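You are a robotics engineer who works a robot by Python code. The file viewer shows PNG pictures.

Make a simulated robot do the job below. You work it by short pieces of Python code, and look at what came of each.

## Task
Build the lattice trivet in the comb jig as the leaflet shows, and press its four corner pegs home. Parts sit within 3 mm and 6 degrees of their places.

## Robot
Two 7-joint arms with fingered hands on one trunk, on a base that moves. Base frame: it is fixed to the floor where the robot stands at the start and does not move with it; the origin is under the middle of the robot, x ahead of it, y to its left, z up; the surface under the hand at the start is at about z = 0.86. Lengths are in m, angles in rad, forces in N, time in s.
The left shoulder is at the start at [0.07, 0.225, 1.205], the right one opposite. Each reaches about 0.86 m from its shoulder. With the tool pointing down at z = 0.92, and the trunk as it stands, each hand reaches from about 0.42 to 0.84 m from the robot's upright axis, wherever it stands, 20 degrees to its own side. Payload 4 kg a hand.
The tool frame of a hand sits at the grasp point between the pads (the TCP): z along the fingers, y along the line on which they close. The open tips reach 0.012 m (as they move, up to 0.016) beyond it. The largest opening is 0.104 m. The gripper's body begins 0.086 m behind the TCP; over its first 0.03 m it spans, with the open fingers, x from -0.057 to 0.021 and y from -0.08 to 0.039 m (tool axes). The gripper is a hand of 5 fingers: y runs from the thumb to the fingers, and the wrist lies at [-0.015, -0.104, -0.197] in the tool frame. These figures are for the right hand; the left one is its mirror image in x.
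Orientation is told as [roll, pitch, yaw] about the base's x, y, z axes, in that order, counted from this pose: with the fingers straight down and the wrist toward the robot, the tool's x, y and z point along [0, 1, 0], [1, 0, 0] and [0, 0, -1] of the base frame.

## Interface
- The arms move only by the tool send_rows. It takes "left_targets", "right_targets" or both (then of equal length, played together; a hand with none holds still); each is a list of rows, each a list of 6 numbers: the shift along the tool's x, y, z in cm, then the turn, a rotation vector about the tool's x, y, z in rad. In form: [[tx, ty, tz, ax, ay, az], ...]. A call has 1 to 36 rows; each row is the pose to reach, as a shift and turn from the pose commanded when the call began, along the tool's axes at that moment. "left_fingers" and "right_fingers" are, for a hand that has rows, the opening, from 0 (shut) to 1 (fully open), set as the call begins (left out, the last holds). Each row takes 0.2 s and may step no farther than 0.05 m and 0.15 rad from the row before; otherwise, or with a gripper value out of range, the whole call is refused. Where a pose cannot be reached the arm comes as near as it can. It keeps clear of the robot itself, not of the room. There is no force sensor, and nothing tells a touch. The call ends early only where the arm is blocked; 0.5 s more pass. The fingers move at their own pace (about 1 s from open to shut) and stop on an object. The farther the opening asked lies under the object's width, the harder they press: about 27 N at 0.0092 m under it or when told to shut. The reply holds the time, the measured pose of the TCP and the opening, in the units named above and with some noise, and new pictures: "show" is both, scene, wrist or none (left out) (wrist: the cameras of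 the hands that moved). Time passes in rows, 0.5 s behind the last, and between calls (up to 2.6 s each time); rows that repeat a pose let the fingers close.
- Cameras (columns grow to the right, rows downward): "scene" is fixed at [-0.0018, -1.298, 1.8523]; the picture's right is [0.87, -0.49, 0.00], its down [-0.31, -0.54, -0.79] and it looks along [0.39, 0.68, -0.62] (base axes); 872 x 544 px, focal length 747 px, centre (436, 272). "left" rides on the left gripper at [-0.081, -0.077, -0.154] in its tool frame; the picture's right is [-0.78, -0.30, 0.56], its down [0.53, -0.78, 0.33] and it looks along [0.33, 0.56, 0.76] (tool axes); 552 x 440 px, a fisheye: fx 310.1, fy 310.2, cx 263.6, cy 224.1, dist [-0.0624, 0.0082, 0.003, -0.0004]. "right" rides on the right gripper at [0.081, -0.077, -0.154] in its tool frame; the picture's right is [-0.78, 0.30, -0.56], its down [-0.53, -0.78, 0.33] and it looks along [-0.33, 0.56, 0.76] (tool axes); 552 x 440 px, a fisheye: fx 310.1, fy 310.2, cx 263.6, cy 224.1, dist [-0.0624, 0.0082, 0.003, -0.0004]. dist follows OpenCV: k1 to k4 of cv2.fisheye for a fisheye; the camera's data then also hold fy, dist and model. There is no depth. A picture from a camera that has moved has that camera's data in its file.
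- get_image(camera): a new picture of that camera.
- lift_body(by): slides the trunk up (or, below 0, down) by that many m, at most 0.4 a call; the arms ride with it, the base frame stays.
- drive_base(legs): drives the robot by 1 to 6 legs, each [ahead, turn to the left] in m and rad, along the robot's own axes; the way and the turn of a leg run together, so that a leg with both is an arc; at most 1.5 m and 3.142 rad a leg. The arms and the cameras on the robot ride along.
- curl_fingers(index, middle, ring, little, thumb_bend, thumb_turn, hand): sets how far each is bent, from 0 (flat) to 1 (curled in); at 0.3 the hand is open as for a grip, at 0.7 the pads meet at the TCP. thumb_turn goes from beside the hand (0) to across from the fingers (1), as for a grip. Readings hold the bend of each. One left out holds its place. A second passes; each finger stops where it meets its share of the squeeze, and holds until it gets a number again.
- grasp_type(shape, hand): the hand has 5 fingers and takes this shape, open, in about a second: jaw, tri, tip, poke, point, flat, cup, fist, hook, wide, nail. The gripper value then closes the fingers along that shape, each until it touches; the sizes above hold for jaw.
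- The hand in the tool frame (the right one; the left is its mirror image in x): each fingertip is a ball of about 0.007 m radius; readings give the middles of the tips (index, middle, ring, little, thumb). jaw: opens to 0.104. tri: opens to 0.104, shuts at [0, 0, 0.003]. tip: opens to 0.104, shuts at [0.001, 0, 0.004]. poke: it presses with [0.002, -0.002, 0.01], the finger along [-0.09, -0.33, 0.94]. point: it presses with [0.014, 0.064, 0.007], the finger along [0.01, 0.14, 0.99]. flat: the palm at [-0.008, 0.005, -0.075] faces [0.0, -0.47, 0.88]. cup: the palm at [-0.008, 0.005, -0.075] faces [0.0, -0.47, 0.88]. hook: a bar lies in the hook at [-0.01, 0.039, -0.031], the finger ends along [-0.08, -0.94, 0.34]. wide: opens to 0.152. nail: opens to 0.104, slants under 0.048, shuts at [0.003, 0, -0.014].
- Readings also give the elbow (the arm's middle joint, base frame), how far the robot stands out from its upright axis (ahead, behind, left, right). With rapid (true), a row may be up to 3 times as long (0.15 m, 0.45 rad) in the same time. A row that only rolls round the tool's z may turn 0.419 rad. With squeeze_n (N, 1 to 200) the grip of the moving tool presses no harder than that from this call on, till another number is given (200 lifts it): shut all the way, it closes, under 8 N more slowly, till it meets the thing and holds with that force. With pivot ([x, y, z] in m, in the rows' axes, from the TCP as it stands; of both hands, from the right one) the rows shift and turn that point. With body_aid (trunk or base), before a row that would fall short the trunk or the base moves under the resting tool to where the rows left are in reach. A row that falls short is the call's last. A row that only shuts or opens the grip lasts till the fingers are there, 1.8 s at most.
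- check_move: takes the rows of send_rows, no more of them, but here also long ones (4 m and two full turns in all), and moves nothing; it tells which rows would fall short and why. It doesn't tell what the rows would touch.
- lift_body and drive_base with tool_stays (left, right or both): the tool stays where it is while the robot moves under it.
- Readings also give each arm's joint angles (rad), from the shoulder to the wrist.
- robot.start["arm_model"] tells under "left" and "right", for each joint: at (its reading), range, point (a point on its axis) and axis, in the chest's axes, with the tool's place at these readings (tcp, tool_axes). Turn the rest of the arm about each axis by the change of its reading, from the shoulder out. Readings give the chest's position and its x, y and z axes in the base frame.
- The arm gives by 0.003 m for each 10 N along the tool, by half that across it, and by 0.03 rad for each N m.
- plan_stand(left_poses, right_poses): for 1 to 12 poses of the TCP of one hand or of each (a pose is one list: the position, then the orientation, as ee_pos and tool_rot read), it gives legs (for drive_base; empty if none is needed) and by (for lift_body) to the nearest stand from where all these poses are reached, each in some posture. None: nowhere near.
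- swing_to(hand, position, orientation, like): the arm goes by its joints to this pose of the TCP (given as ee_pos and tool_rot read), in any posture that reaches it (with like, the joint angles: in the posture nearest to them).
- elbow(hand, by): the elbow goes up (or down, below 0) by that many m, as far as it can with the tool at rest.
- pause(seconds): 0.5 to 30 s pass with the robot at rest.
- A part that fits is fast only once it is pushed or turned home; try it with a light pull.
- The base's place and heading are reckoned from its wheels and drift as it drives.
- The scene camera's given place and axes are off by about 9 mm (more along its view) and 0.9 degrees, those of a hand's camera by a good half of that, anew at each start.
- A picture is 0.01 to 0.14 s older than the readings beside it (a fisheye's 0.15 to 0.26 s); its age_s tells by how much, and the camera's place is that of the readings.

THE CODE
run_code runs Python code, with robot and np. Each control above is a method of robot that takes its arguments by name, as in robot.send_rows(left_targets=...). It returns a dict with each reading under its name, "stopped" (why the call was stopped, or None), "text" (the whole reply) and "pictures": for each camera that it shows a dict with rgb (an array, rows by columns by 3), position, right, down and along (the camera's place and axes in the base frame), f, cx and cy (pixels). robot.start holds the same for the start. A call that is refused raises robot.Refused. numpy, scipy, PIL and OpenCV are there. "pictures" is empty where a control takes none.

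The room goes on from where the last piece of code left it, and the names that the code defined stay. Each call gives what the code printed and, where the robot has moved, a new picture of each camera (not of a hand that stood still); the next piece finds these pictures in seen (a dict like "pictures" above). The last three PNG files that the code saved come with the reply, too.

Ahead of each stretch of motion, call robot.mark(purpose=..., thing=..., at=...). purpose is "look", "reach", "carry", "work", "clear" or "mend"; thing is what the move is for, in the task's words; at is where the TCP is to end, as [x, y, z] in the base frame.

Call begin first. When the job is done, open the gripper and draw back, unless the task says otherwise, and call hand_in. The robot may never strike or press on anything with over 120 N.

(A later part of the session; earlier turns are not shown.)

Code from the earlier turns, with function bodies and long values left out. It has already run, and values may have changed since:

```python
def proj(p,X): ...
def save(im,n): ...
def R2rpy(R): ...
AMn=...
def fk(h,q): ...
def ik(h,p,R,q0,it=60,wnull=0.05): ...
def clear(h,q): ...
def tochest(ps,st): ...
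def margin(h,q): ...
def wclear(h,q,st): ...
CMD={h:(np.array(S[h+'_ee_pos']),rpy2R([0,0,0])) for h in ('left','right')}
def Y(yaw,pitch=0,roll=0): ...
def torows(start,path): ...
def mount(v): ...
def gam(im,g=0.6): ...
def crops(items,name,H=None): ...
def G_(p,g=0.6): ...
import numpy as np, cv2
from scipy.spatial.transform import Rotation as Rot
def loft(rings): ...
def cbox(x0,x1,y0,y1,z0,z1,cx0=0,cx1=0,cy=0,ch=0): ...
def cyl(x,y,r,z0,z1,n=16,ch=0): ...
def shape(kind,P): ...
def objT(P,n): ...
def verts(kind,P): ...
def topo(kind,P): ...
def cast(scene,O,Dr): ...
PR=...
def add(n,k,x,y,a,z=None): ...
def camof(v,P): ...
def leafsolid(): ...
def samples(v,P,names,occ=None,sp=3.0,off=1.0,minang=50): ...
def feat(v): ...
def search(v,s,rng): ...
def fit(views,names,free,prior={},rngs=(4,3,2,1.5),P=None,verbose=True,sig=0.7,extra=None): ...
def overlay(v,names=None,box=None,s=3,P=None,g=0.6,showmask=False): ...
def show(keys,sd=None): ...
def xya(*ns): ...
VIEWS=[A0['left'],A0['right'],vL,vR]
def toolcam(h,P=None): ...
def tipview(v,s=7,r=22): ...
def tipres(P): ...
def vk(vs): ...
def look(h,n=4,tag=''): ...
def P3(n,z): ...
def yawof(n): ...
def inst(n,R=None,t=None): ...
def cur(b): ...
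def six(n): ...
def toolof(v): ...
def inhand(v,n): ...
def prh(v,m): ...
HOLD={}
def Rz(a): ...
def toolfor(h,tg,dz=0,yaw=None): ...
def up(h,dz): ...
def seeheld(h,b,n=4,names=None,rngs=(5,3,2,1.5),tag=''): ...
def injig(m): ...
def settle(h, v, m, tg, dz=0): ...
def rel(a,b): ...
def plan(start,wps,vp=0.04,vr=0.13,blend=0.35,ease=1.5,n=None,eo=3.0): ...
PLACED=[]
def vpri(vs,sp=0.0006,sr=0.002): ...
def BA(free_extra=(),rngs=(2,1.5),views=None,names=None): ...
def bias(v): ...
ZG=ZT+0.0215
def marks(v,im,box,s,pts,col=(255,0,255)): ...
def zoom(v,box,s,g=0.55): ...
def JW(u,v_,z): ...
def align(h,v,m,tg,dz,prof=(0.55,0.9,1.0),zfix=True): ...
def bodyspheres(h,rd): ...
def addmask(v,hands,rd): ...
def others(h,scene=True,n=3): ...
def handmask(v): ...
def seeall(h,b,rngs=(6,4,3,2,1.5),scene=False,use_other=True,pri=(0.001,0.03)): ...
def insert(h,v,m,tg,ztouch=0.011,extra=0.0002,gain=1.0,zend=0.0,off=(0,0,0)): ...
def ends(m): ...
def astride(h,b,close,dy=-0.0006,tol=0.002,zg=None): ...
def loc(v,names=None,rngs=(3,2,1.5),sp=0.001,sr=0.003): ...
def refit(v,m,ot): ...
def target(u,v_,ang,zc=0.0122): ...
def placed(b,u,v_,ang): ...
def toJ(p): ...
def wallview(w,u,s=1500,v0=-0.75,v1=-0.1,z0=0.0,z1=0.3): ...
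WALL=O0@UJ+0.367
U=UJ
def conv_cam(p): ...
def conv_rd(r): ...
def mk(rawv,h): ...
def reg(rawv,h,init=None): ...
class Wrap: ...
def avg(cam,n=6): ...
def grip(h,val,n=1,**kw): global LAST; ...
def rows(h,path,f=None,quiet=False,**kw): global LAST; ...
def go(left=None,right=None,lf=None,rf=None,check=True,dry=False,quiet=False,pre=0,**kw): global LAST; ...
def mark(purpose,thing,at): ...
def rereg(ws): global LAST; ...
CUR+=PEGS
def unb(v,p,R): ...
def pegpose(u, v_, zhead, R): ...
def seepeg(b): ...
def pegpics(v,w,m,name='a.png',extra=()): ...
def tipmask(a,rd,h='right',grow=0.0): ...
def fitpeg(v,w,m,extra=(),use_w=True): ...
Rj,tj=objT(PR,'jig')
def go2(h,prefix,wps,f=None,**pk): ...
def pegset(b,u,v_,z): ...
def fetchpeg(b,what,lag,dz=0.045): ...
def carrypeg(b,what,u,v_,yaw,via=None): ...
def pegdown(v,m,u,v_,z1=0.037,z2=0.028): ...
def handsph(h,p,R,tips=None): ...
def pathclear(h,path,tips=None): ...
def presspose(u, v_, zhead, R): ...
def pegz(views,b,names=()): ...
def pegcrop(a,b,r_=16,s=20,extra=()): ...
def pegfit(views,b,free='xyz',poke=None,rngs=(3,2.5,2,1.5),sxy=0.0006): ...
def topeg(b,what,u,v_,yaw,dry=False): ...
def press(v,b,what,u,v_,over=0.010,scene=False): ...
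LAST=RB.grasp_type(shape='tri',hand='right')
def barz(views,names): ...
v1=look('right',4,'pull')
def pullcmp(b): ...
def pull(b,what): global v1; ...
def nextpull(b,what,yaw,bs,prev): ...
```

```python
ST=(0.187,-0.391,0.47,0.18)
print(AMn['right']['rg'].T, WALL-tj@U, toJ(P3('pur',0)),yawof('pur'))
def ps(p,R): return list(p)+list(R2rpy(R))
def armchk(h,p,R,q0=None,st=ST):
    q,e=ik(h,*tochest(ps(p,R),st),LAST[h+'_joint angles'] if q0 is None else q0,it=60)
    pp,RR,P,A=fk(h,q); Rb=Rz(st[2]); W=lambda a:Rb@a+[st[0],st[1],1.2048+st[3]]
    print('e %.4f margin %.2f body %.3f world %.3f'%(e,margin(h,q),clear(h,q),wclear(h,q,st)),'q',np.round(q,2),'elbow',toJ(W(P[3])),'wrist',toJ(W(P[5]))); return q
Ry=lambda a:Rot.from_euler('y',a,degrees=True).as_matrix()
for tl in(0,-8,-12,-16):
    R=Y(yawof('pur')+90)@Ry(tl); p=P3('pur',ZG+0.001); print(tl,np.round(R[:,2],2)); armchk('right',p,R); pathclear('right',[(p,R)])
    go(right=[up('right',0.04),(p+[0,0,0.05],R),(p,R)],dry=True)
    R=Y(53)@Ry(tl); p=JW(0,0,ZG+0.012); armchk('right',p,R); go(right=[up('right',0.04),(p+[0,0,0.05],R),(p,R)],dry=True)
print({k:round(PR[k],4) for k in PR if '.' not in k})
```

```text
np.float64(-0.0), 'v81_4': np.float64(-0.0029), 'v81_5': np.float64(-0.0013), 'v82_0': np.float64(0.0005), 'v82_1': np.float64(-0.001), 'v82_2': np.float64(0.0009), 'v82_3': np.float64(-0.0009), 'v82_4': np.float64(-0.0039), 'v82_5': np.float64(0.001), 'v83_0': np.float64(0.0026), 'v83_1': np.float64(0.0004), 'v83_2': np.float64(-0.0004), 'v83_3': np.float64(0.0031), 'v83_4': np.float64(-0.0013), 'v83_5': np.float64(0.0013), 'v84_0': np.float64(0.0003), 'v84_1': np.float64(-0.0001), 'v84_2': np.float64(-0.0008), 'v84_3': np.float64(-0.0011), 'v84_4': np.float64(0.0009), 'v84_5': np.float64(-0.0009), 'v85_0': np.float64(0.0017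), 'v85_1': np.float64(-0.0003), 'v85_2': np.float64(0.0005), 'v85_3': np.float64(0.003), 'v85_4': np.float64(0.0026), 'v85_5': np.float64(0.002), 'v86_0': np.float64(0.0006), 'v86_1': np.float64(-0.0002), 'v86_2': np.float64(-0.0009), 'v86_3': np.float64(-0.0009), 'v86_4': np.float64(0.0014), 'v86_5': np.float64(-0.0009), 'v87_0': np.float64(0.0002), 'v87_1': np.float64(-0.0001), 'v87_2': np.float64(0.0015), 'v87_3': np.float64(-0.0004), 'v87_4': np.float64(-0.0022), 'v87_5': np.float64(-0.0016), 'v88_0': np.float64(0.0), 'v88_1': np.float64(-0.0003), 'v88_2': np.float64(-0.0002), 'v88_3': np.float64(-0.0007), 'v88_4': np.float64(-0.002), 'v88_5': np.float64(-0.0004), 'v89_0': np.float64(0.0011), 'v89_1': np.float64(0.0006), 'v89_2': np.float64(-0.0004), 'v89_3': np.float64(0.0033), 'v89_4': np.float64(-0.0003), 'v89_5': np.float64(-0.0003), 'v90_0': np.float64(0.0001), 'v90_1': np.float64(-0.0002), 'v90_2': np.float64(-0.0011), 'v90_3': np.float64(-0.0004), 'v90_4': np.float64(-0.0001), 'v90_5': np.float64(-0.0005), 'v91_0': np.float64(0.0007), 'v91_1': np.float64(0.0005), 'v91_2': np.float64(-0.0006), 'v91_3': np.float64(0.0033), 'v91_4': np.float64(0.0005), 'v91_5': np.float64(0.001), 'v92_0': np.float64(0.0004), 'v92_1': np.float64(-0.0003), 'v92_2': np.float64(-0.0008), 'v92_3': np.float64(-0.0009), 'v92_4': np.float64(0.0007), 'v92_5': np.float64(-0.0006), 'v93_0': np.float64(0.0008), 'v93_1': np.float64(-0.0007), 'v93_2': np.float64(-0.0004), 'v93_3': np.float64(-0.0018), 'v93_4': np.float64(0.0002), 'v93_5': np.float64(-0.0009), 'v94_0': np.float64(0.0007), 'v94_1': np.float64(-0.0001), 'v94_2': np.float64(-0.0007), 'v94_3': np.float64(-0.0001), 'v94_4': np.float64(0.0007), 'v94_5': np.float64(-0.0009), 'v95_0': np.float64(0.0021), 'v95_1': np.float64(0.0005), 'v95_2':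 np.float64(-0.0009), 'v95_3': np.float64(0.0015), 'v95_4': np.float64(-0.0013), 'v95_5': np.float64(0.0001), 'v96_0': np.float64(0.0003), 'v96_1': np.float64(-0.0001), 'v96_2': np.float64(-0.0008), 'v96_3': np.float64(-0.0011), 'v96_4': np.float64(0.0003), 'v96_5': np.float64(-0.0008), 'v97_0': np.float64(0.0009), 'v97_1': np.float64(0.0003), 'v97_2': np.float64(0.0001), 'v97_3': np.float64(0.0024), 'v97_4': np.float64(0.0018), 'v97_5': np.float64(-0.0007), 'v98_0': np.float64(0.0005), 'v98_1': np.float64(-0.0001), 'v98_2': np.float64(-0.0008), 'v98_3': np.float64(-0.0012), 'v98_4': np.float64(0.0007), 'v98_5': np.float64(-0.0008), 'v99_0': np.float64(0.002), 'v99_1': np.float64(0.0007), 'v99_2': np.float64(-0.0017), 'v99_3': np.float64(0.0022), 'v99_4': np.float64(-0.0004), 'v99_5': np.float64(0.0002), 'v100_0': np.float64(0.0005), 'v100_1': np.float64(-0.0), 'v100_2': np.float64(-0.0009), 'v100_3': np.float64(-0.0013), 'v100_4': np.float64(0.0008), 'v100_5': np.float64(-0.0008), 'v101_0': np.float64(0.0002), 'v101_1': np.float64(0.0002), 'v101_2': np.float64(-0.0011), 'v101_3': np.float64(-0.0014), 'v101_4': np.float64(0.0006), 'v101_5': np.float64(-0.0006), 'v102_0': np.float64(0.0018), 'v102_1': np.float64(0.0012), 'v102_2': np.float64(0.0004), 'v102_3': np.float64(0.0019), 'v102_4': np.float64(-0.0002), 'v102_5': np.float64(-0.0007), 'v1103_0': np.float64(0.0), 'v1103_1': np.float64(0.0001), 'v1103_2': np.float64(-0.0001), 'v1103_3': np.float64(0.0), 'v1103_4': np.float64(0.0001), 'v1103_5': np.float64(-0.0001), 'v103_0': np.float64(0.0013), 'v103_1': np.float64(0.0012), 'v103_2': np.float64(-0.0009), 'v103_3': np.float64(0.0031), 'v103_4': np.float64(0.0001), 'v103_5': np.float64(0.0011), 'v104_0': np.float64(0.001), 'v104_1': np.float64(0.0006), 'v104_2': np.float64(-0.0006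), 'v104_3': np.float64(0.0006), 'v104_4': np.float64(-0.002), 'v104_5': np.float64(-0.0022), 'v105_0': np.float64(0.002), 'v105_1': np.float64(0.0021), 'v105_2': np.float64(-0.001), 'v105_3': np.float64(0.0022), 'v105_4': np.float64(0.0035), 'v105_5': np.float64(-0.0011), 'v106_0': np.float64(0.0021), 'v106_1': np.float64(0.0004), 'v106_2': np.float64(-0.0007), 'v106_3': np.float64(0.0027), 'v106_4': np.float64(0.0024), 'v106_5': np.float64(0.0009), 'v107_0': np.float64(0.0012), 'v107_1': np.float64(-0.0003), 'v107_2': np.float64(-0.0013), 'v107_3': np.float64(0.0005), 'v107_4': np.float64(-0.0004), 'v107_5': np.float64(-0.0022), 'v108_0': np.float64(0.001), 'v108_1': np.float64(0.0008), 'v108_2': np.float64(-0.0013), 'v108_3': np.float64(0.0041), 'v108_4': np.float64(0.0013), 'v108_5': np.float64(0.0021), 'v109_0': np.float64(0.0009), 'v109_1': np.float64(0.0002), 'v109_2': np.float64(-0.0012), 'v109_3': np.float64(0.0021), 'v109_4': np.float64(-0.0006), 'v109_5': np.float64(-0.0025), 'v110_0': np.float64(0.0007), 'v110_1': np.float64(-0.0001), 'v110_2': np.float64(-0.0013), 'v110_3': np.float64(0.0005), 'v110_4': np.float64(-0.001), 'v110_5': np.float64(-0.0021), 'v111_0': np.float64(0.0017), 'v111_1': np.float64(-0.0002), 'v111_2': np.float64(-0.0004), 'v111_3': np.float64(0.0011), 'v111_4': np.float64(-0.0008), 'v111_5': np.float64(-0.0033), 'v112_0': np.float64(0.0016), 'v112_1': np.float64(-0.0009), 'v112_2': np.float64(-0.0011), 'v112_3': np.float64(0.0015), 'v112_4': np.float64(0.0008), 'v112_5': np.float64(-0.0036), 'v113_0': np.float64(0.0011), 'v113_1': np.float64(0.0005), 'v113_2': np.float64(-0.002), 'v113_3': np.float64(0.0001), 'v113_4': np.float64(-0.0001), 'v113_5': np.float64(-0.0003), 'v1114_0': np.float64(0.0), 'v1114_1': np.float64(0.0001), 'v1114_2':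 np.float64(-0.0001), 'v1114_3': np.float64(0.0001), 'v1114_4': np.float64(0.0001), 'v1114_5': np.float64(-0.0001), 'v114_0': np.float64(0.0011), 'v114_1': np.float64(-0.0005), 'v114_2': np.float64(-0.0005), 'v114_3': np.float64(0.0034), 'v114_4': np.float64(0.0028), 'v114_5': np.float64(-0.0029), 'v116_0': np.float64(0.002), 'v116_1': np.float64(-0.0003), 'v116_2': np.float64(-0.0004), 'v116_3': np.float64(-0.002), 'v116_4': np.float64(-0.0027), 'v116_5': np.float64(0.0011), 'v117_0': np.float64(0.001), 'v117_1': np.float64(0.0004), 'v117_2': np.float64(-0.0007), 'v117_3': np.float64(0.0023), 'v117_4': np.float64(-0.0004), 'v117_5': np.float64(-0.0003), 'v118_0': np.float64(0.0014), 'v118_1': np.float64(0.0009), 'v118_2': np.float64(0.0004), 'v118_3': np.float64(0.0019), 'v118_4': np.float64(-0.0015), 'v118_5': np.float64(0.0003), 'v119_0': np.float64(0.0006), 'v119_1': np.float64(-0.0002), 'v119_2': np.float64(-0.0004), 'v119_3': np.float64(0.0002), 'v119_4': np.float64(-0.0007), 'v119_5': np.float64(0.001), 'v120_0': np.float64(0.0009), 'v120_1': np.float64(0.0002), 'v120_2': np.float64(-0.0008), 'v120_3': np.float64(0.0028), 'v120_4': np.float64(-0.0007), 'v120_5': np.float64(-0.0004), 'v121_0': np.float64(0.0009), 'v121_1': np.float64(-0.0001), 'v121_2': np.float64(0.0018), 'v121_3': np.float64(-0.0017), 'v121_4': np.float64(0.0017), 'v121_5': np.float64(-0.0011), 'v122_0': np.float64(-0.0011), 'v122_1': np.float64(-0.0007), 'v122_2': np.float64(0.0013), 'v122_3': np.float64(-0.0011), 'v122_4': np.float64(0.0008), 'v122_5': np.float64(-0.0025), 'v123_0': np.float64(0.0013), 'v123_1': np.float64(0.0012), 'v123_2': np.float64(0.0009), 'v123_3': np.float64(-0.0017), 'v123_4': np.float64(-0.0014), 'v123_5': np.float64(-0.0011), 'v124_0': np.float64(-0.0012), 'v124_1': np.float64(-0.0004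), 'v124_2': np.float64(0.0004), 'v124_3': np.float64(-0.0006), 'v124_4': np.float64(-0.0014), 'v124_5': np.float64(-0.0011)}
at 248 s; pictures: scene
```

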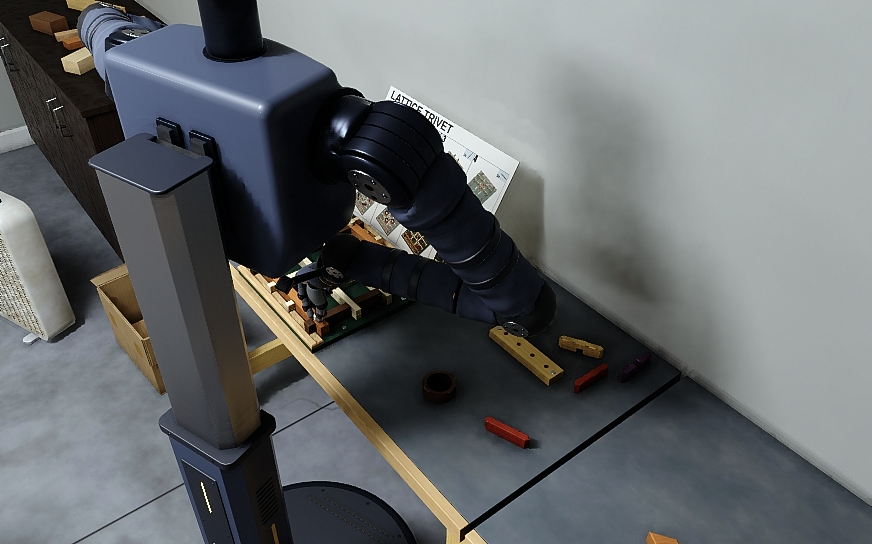

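```python
print(AMn['right']['rg'].T, WALL-tj@U, toJ(P3('pur',0)),yawof('pur'))
for tl in(0,-8,-12,-16):
    R=Y(yawof('pur')+90)@Ry(tl); p=P3('pur',ZG+0.001); print(tl,np.round(R[:,2],2)); armchk('right',p,R); pathclear('right',[(p,R)])
    go(right=[up('right',0.04),(p+[0,0,0.05],R),(p,R)],dry=True)
    R=Y(53)@Ry(tl); p=JW(0,0,ZG+0.012); armchk('right',p,R); go(right=[up('right',0.04),(p+[0,0,0.05],R),(p,R)],dry=True)
print({k:round(float(PR[k]),4) for k in PR if '.' not in k and k[0]!='v'})
```

```text
[[-1.15192 -0.40143 -2.56563  0.03491 -2.86234 -2.00713 -3.00197]
 [ 2.96706  2.56563  2.56563  2.51327  2.86234  2.00713  3.00197]] 0.367 [ 0.291 -0.547  0.   ] 11.624485227599855
0 [ 0.  0. -1.]
e 0.0001 margin 0.54 body 0.314 world -0.001 q [ 0.53  1.11 -1.02  0.89  2.23 -1.15 -1.99] elbow [ 0.054 -0.631  1.25 ] wrist [ 0.312 -0.65   1.078]
clearance mm leaflet 324 wall 7 other arm 729 at rows [0 0 0] of 1
20 rows; every row is in reach
right 
e 0.0000 margin 0.57 body 0.144 world 0.061 q [ 0.27  0.17 -1.35  1.8  -0.22 -1.31  0.96] elbow [-0.026 -0.392  1.07 ] wrist [-0.063 -0.085  1.089]
11 rows; every row is in reach
right 
-8 [ 0.14  0.03 -0.99]
e 0.0000 margin 0.69 body 0.317 world 0.027 q [ 0.29  1.15 -0.76  1.04 -0.96  1.03  1.1 ] elbow [ 0.024 -0.649  1.247] wrist [ 0.285 -0.652  1.079]
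clearance mm leaflet 324 wall 28 other arm 727 at rows [0 0 0] of 1
20 rows; every row is in reach
right 
e 0.0000 margin 0.50 body 0.141 world 0.061 q [ 0.24  0.09 -1.36  1.76 -0.33 -1.41  0.89] elbow [-0.042 -0.372  1.065] wrist [-0.083 -0.065  1.09 ]
11 rows; every row is in reach
right 
-12 [ 0.2   0.04 -0.98]
e 0.0000 margin 0.74 body 0.332 world 0.037 q [ 0.67  1.26 -1.45  1.09 -0.5   0.82  0.85] elbow [ 0.047 -0.655  1.292] wrist [ 0.271 -0.653  1.077]
clearance mm leaflet 323 wall 35 other arm 726 at rows [0 0 0] of 1
20 rows; every row is in reach
right 
e 0.0000 margin 0.46 body 0.140 world 0.060 q [ 0.23  0.06 -1.36  1.72 -0.39 -1.46  0.85] elbow [-0.052 -0.362  1.064] wrist [-0.092 -0.055  1.088]
11 rows; every row is in reach
right 
-16 [ 0.27  0.06 -0.96]
e 0.0000 margin 0.79 body 0.334 world 0.044 q [ 0.66  1.29 -1.47  1.14 -0.41  0.75  0.74] elbow [ 0.041 -0.66   1.298] wrist [ 0.258 -0.654  1.075]
clearance mm leaflet 323 wall 39 other arm 725 at rows [0 0 0] of 1
20 rows; every row is in reach
right 
e 0.0000 margin 0.42 body 0.139 world 0.059 q [ 0.21  0.02 -1.36  1.69 -0.45 -1.49  0.81] elbow [-0.062 -0.353  1.062] wrist [-0.102 -0.046  1.086]
12 rows; every row is in reach
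right 
{'zt': 0.86, 'H': 0.0236, 'L': 0.2717, 'wd': 0.0178, 'wl': 0.0119, 'a': 0.0361, 'b': 0.1111, 'ni': 0.0129, 'no': 0.0187, 'c': 0.0015, 'cs': 0.0003, 'rh': 0.004, 't': 0.011, 'jw': 0.2999, 'ju0': 0.1234, 'ju1': 0.1361, 'ju2': 0.1498, 'jh': 0.0099, 'jc': 0.0025, 'si': 0.0125, 'so': 0.0192, 'su': 0.0703, 'sv': 0.1361, 'sr': 0.0041, 'sh': 0.0015, 'dL': 0.0835, 'dw': 0.012, 'dc': 0.0015, 'dn': 0.011, 'dH': 0.024, 'rH': 0.024, 'rc': 0.0015, 'rR': 0.0295, 'rr': 0.0224, 'bL': 0.1602, 'bw': 0.0365, 'bh': 0.0171, 'pr': 0.0065, 'ph': 0.0107, 'pc': 0.001, 'ps': 0.0038, 'pl': 0.018, 'scene0': -0.0091, 'scene1': -0.0047, 'scene2': 0.0007, 'scene3': -0.0164, 'scene4': 0.0119, 'scene5': -0.0006, 'left0': 0.0032, 'left1': -0.0058, 'left2': 0.0076, 'left3': -0.0019, 'left4': 0.0084, 'left5': -0.0097, 'right0': 0.0026, 'right1': -0.0017, 'right2': -0.0017, 'right3': 0.0006, 'right4': 0.0, 'right5': 0.0056, 'pt': 0.0015}
at 248 s; pictures: scene
```

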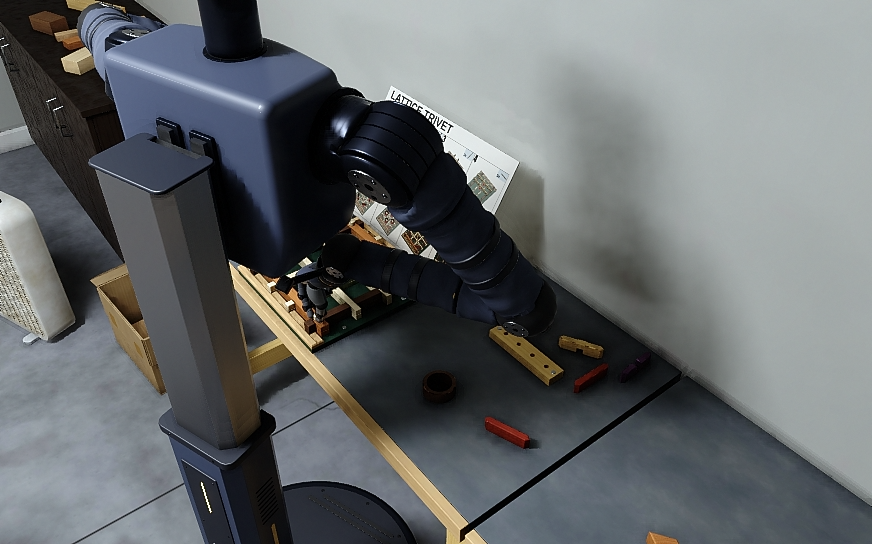

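```python
c,R=CMD['right']; mark('work','fourth corner peg',c-[0,0,0.004]); rows('right',[(c-[0,0,0.0025],R),(c-[0,0,0.0038],R)],quiet=True)
for b in('pg1','pg2','pg3','pg4'): PLACED.append(cur(b))
c,R=CMD['right']; Rg=Y(yawof('pur')+90)@Ry(-10); pg=P3('pur',ZG)
wps=[(c+[0,0,0.035],R,0.015),(pg+[-0.012,0.004,0.062],Rg),(pg+[0,0,0.028],Rg,0.016)]
pathclear('right',plan(CMD['right'],wps,vp=0.04)); mark('reach','purple piece',pg); go(right=wps,vp=0.04,rf=0.24,pre=1)
v=look('right',4,'over pur'); loc(v); fit([v],['pur'],xya('pur'),{k:(PR[k],0.002 if k[-1]!='a' else 0.05) for k in xya('pur')},rngs=(3,2,1.5)); show(xya('pur'))
save(overlay(v,box=(130,150,400,400),s=4),'a.png'); print(toJ(LAST['right_elbow']))
```

```text
clearance mm leaflet 139 wall 31 other arm 265 at rows [ 8 21  1] of 22
right t=254.9 pos [ 0.7855 -0.6591  0.9076] rpy [ -9.8   0.  101.3] err mm [ 0.1 -0.1 -0.5] deg [-0.04  0.2  -0.36] w 0.0229 q [ 0.96  1.31 -1.78  1.17  2.72 -0.82 -2.25] chest z 1.3855
  tips [[0.0071, 0.0189, 0.0037], [-0.0096, 0.0182, 0.0035]] [0.0005, -0.0198, 0.0033]
loc n=494 med 0.22; true-cmd mm [ 0.7 -1.4 -0.3] deg [ 0.15  0.09 -0.51]
n 78 med|e| 0.34
pur.x=785.45 pur.y=-659.37 pur.a=11.24
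[ 0.056 -0.661  1.322]
at 255 s; pictures: scene, right, a.png
```

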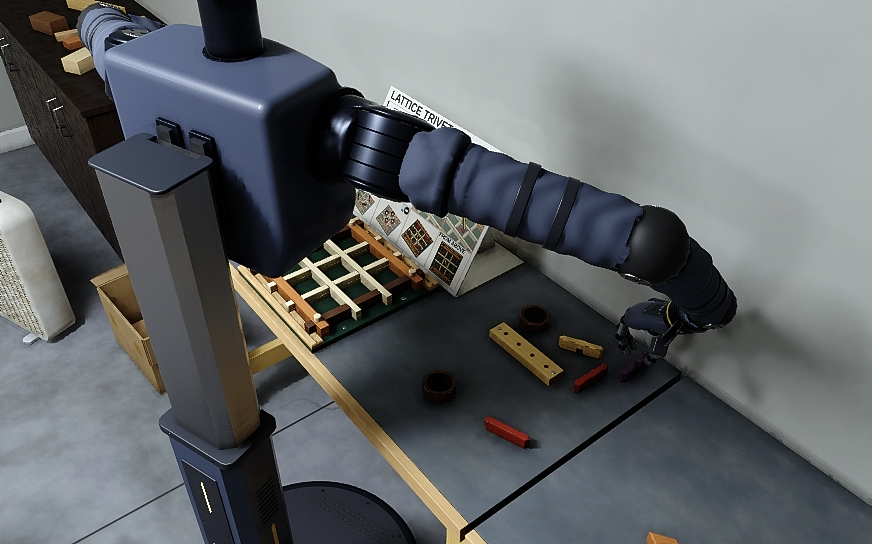

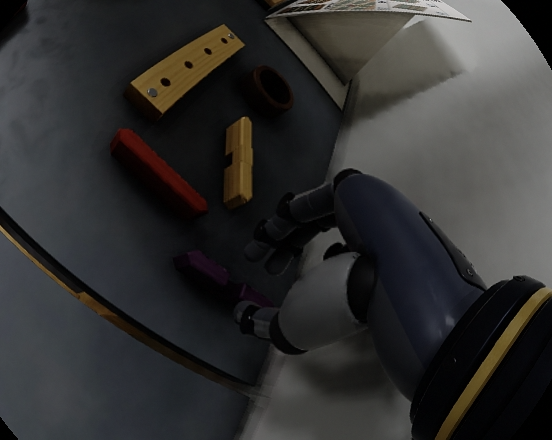

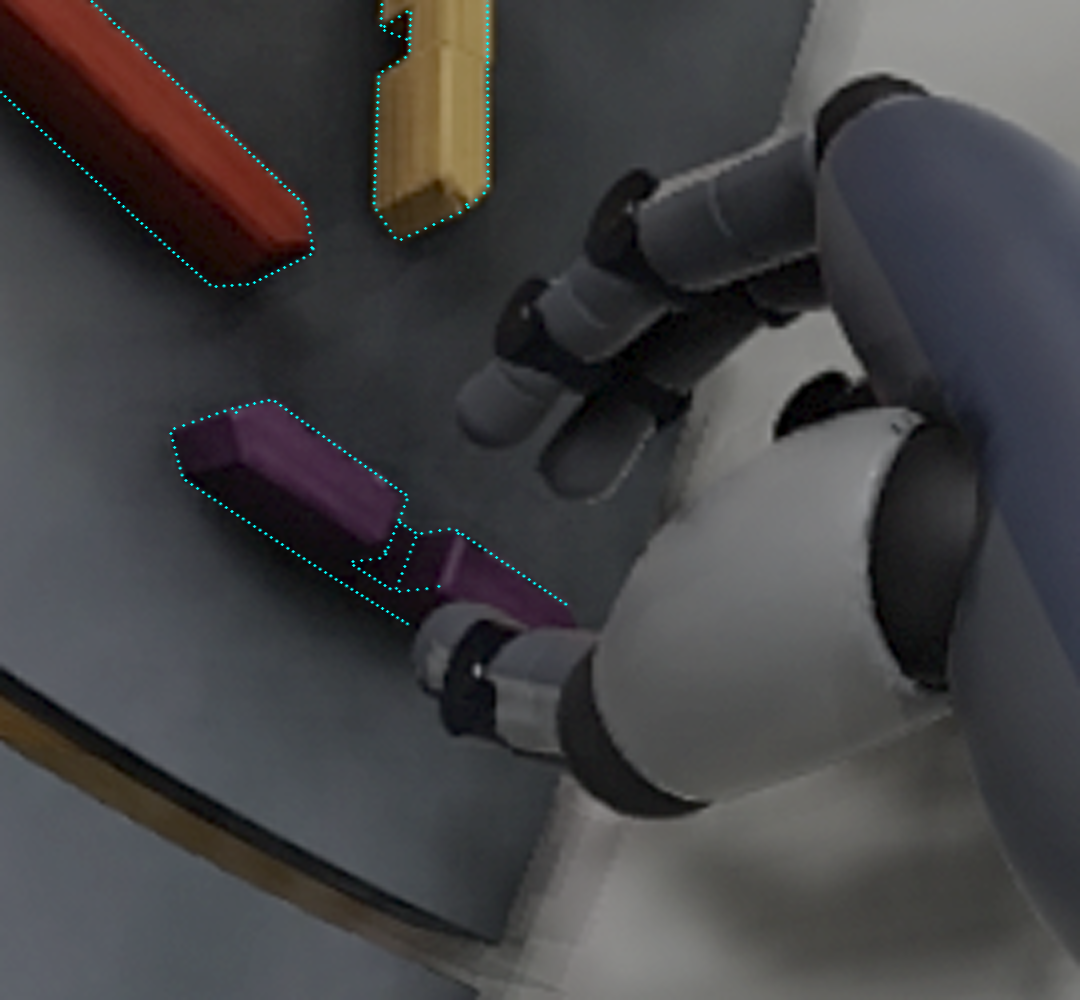

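```python
Rg=Y(yawof('pur')+90)@Ry(-10); off=Rg@np.array([0.0003,-0.0016,0.003]); off[2]=0
p,R=unb(v,P3('pur',ZG)-off,Rg); go(right=[(p+[0,0,0.016],R,0.012),(p,R,0.009)])
v=look('right',4,'astride pur'); m=inst(cur('pur')); loc(v); fit([v],[m],xya(m),rngs=(4,3,2,1.5)); prh(v,m)
save(overlay(v,box=(170,200,330,360),s=6),'a.png')
```

```text
right t=256.4 pos [ 0.783  -0.6551  0.881 ] rpy [ -9.9   0.  101.7] err mm [-1.2  1.3  0.5] deg [ 0.13  0.18 -0.09] w 0.0229 q [ 0.75  1.25 -1.55  1.09  2.66 -0.83 -2.26] chest z 1.3837
  tips [[0.0071, 0.0189, 0.0037], [-0.0096, 0.0182, 0.0035]] [0.0005, -0.0198, 0.0033]
loc n=439 med 0.18; true-cmd mm [ 1.3 -1.  -0.5] deg [ 0.26  0.2  -0.18]
n 74 med|e| 0.25
in hand mm [ 1.98 -2.02  7.97] axis [-9.851e-01 -2.000e-04  1.723e-01] up [-0.1723  0.0023 -0.985 ]
at 256 s; pictures: scene, right, a.png
```

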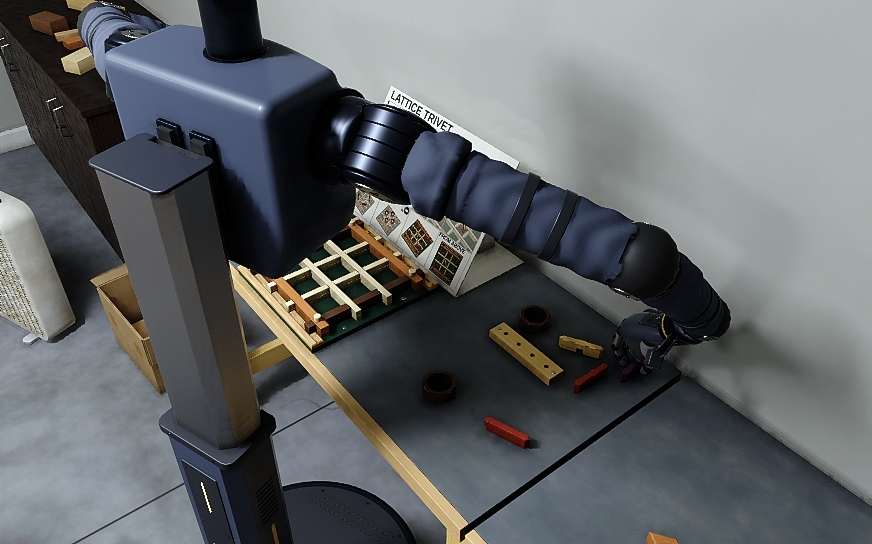

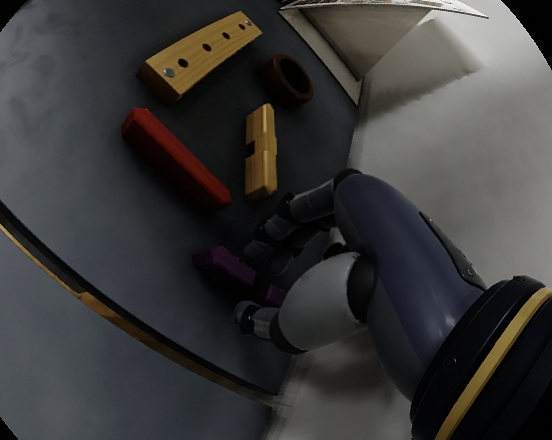

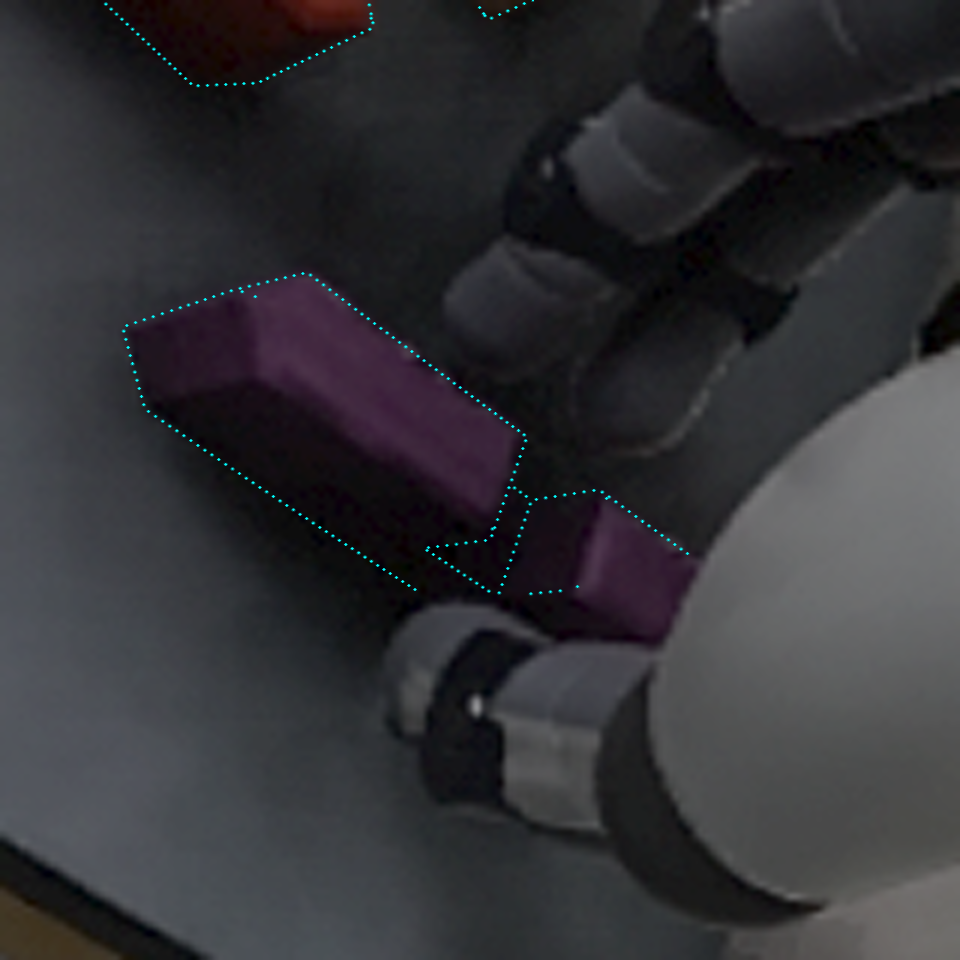

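```python
t,Rh=inhand(v,m); t[1]=-0.002; HOLD['right']=(t,Rh); grip('right',0.022)
v=look('right',4,'pur gripped'); m=inst(cur('pur')); loc(v); fr=six(m)
fit([v],[m],fr,{k:(PR[k],{'z':0.0004,'x':0.002,'y':0.002}.get(k[-1],0.04)) for k in fr},rngs=(3,2,1.5)); prh(v,m); show(fr); HOLD['right']=inhand(v,m)
save(overlay(v,box=(170,200,330,360),s=6),'a.png')
tg=target(0,0,-45); p,R=toolfor('right',tg,0.030,53); c,Rc=CMD['right']
wps=[(c+[-0.002,0,0.02],Rc,0.012),(c+[-0.03,0.01,0.065],Rc,0.025),(p+[0,0,0.035],R),(p,R,0.014)]
pathclear('right',plan(CMD['right'],wps,vp=0.04)); go(right=wps,dry=True)
```

```text
right t=257.7 pos [ 0.783  -0.6553  0.8815] rpy [ -9.9   0.  101.7] err mm [-1.2  1.1  1. ] deg [ 0.13  0.18 -0.09] w 0.0079 q [ 0.75  1.25 -1.55  1.09  2.66 -0.83 -2.26] chest z 1.3838
tips [[0.0081, 0.0096, 0.0047], [-0.0078, 0.0103, 0.0031]] [0.0002, -0.006, 0.0015]
loc n=436 med 0.20; true-cmd mm [ 1.1 -1.3 -0.1] deg [ 0.25  0.18 -0.2 ]
n 37 med|e| 0.30
in hand mm [ 1.31 -1.17  8.43] axis [-0.985   0.015   0.1721] up [-0.1722 -0.0072 -0.985 ]
pur@2.x=785.65 pur@2.y=-658.76 pur@2.z=0.01 pur@2.a=12.41 pur@2.r=0.53 pur@2.p=-0.02
clearance mm leaflet 72 wall 33 other arm 131 at rows [12  0 20] of 24
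24 rows; every row is in reach
right
at 258 s; pictures: scene, right, a.png
```

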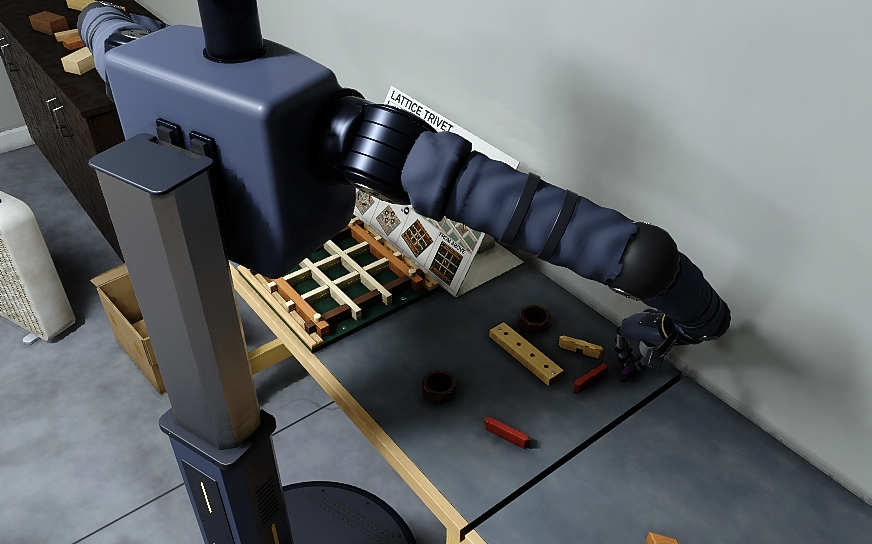

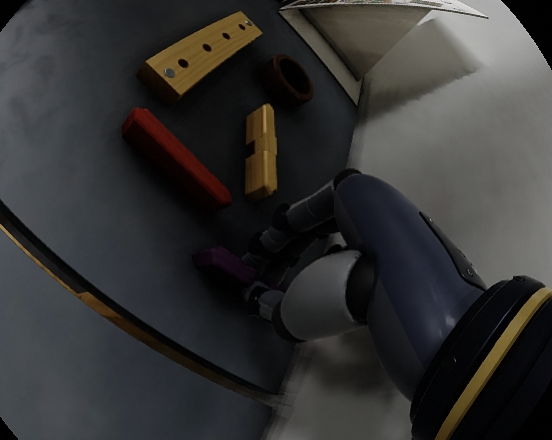

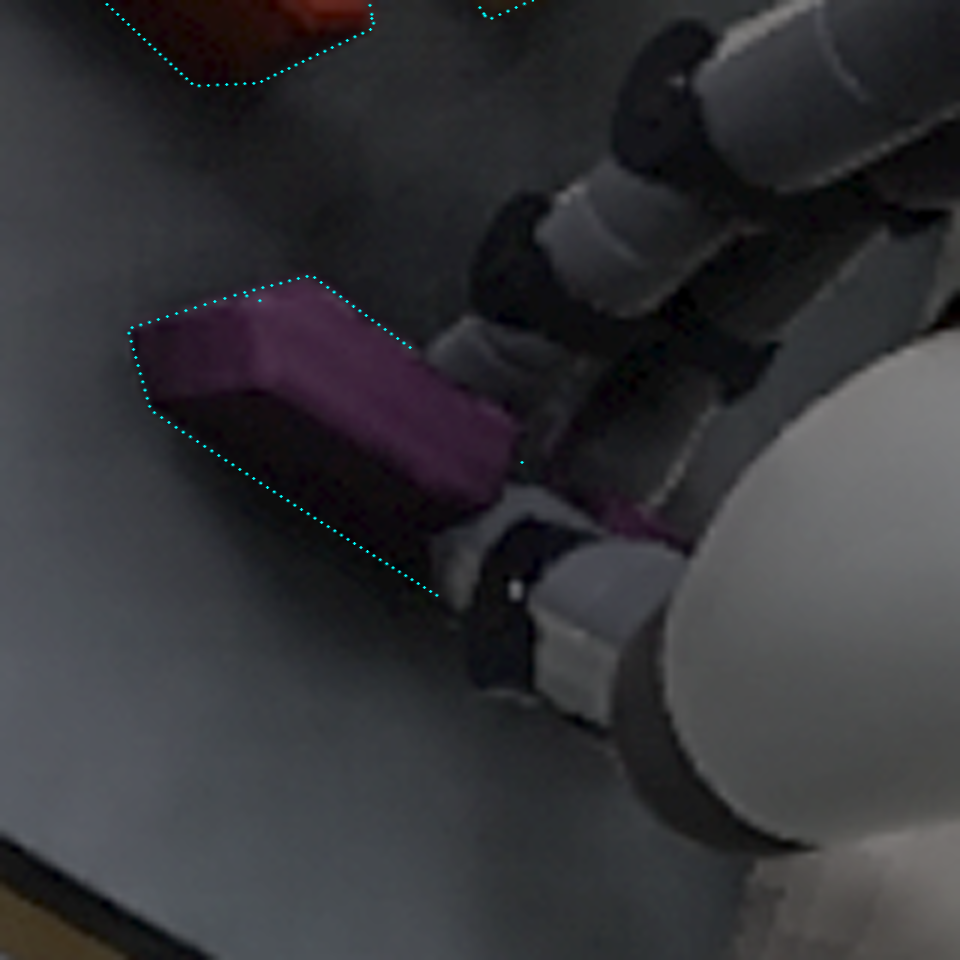

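```python
mark('carry','purple piece',toolfor('right',tg,0,53)[0]); go(right=wps)
v,m=seeall('right','pur',scene=True,pri=(0.0015,0.04)); ends(m)
def heldpics(v,m,name='a.png'):
    ims=[]
    for a,r_,s in [(v,75,5)]+[(o,47,8) for o in seeall.ot[:1]]:
        a['objs']=list(CUR); u=proj(camof(a,PR),objT(PR,m)[1]+[0,0,0.004]).round().astype(int); box=(u[0]-r_,u[1]-r_,u[0]+r_,u[1]+r_)
        ims.append(overlay(a,box=box,s=s)[:750])
    save(np.concatenate(ims,1),name)
heldpics(v,m)
```

```text
right t=263.2 pos [ 0.4234 -0.155   0.9239] rpy [-9.7  0.1 51.9] err mm [1.  1.6 2.1] deg [ 0.34 -0.05 -0.16] w 0.0029 q [ 0.33  0.06 -1.41  1.81 -0.28 -1.56  0.92] chest z 1.3847
  tips [[0.0085, 0.0068, 0.0033], [-0.0079, 0.0088, 0.0031]] [0.0003, -0.0067, 0.0016]
loc n=2258 med 0.35; true-cmd mm [1.8 0.6 1. ] deg [ 0.4  -0.05 -0.28]
pur@3 in jig mm [ 3.52  0.6  32.25] rpy [-0.08, 1.47, -44.19]
loc n=1706 med 0.23; true-cmd mm [ 0.1  0.6 -1.4] deg [-0.09  0.01  0.03]
n 48 med|e| 0.38
pur@3 in jig mm [ 3.37  0.13 33.3 ] rpy [0.38, 1.97, -45.27]
in hand mm [-0.61 -0.4   6.83] axis [-0.9792  0.0153  0.2023] up [-0.2024 -0.0072 -0.9793]
ends (u,v,z) mm [[-22.0, 25.7, 34.5], [28.7, -25.4, 32.1]]
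at 263 s; pictures: scene, right, a.png
```

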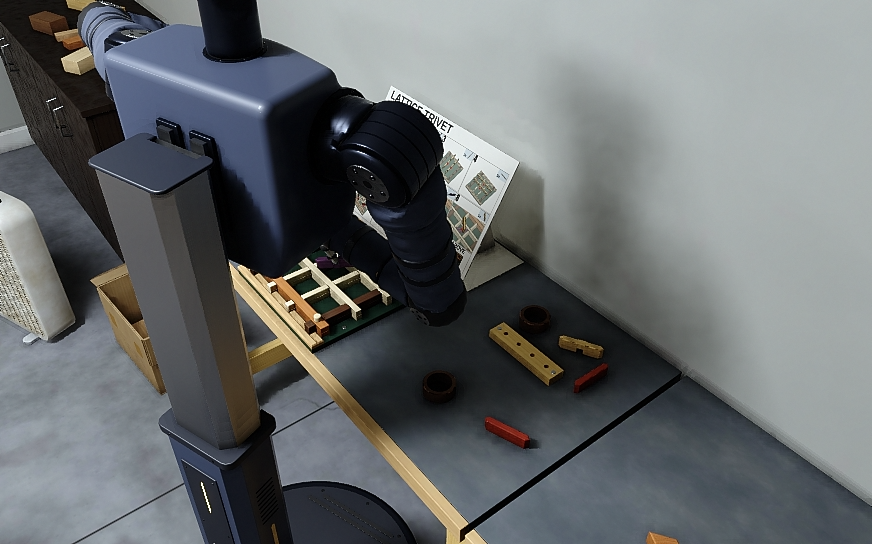

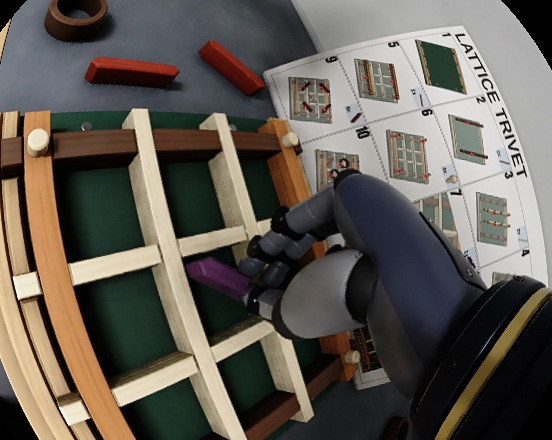

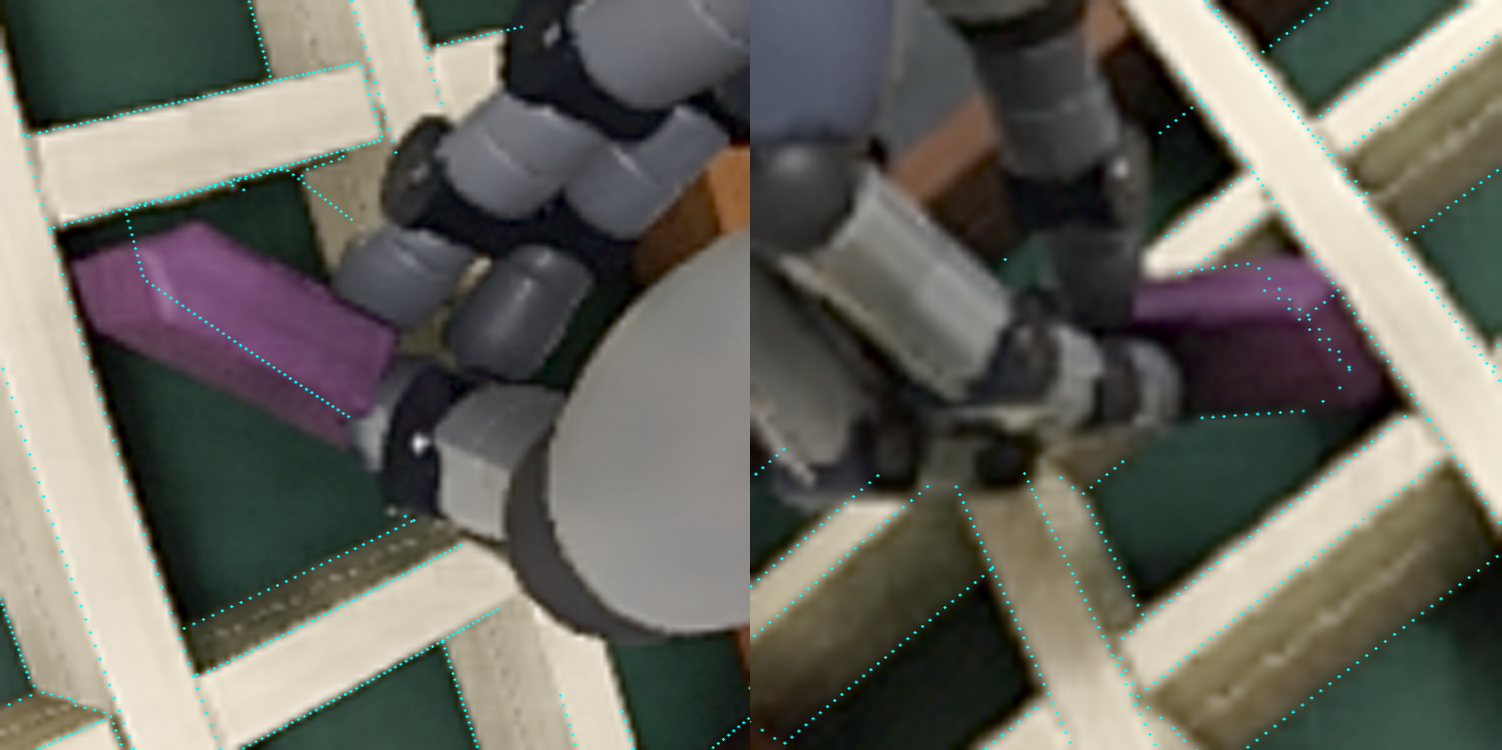

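```python
def setpose(m,Ro,to):
    r_,p_,a=Rot.from_matrix(Ro).as_euler('xyz'); PR.update({m+'.x':to[0],m+'.y':to[1],m+'.z':to[2]-PR['zt'],m+'.a':a,m+'.r':r_,m+'.p':p_})
def refitheld(v,m,views,tilts=(-20,-15,-10,-5,0,5,10),h='right',piv=(0,0,0.003),pri=(0.003,0.1)):
    p,R=toolof(v); t,Rh=HOLD[h]; res_=[]; piv=np.array(piv)
    for tl in tilts:
        Q=Ry(tl); Ro=R@Q@Rh; to=p+R@(piv+Q@(t-piv))-Ro@[0,0,0.012]; setpose(m,Ro,to)
        fr=six(m); prior={k:(PR[k],pri[0] if k[-1] in'xyz' else pri[1]) for k in fr}
        try: fit(views,[m],fr,prior,rngs=(8,6,4,3,2,1.5),verbose=False)
        except Exception as e: print(e); continue
        sc=np.sum(np.abs(fit.e)<0.5); res_.append((sc,{k:PR[k] for k in fr})); print(tl,sc,len(fit.e),end=' '); injig(m)
    PR.update(max(res_,key=lambda a:a[0])[1]); prh(v,m); ends(m)
refitheld(v,m,[v]+seeall.ot,tilts=(-25,-20,-15,-10,10,15,20,25)); heldpics(v,m)
```

```text
-25 42 73 pur@3 in jig mm [ 0.28 -1.88 32.06] rpy [5.88, -18.32, -45.32]
-20 42 69 pur@3 in jig mm [ 0.27 -1.77 31.61] rpy [5.81, -17.42, -45.2]
-15 41 70 pur@3 in jig mm [ 0.42 -1.82 31.32] rpy [5.6, -16.86, -45.07]
-10 33 63 pur@3 in jig mm [-0.8  -1.12 30.88] rpy [-3.36, -6.52, -41.48]
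10 16 54 pur@3 in jig mm [-1.000e-02 -7.400e-01  2.966e+01] rpy [-4.35, 7.41, -47.99]
15 26 63 pur@3 in jig mm [-2.95  1.43 30.82] rpy [-6.99, 12.18, -44.23]
20 25 70 pur@3 in jig mm [-4.6   3.87 29.87] rpy [-13.22, 22.61, -41.82]
25 18 68 pur@3 in jig mm [-5.1   5.45 32.31] rpy [-9.78, 24.01, -39.43]
in hand mm [ 4.41 -5.2   7.89] axis [-0.9886  0.0132 -0.1498] up [ 0.1476 -0.108  -0.9831]
ends (u,v,z) mm [[-23.7, 22.4, 20.7], [24.3, -26.2, 43.4]]
at 263 s; pictures: a.png
```

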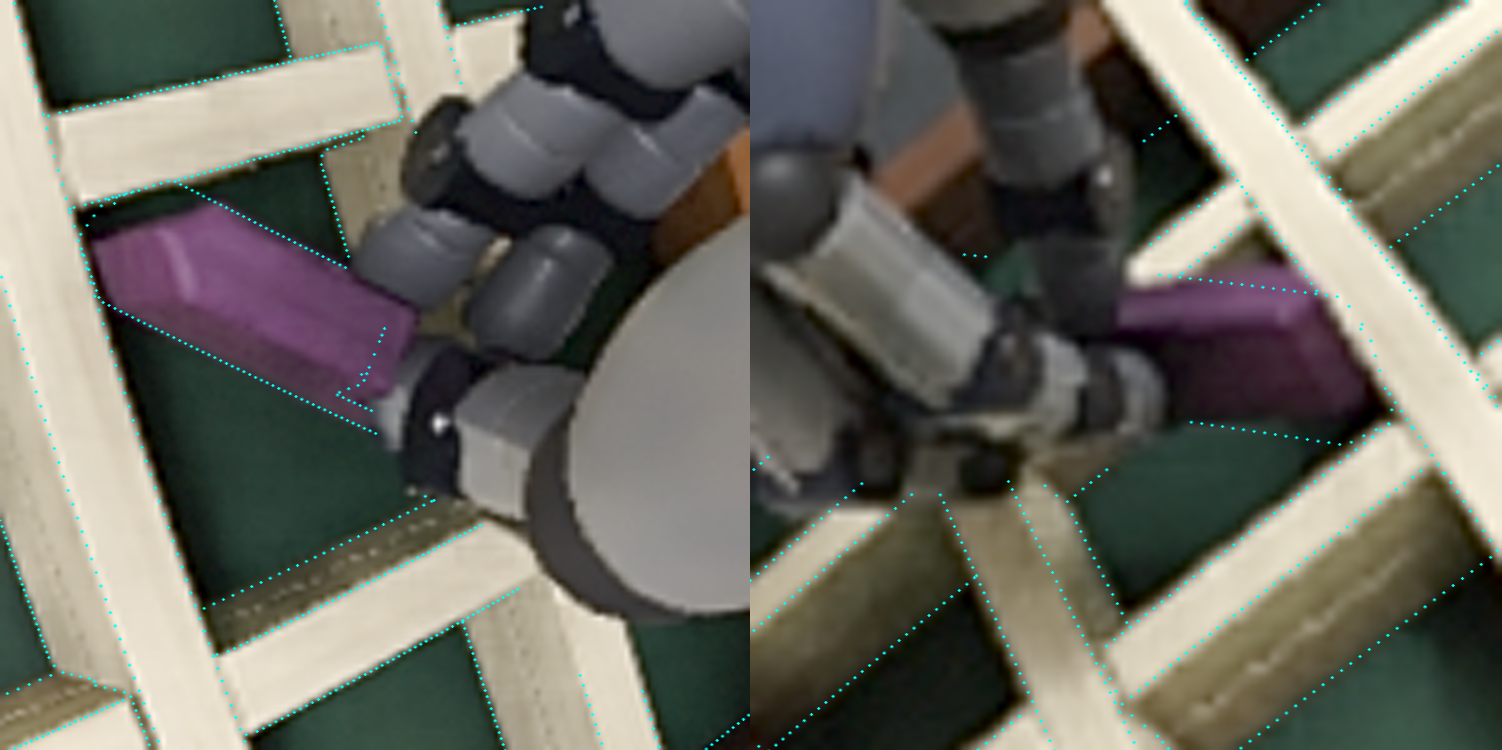

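```python
w,s=seeall.ot
for a in(v,w,s): print(proj(camof(a,PR),JW(0,0,0.915)))
uw=proj(camof(w,PR),JW(0,0,0.915)).round().astype(int); us=proj(camof(s,PR),JW(0,0,0.915)).round().astype(int)
bv=(175,240,295,320); bw=(uw[0]-45,uw[1]-25,uw[0]+45,uw[1]+25); bs=(us[0]-30,us[1]-20,us[0]+30,us[1]+20); print(bw,bs)
save(zoom(v,bv,12,0.5),'a.png'); save(zoom(w,bw,16,0.5),'b.png'); save(zoom(s,bs,20,0.5),'c.png')
```

```text
[248.88767391 287.65505954]
[252.21423419 128.76785236]
[335.19925602 260.69964225]
(np.int64(207), np.int64(104), np.int64(297), np.int64(154)) (np.int64(305), np.int64(241), np.int64(365), np.int64(281))
at 263 s; pictures: a.png, b.png, c.png
```

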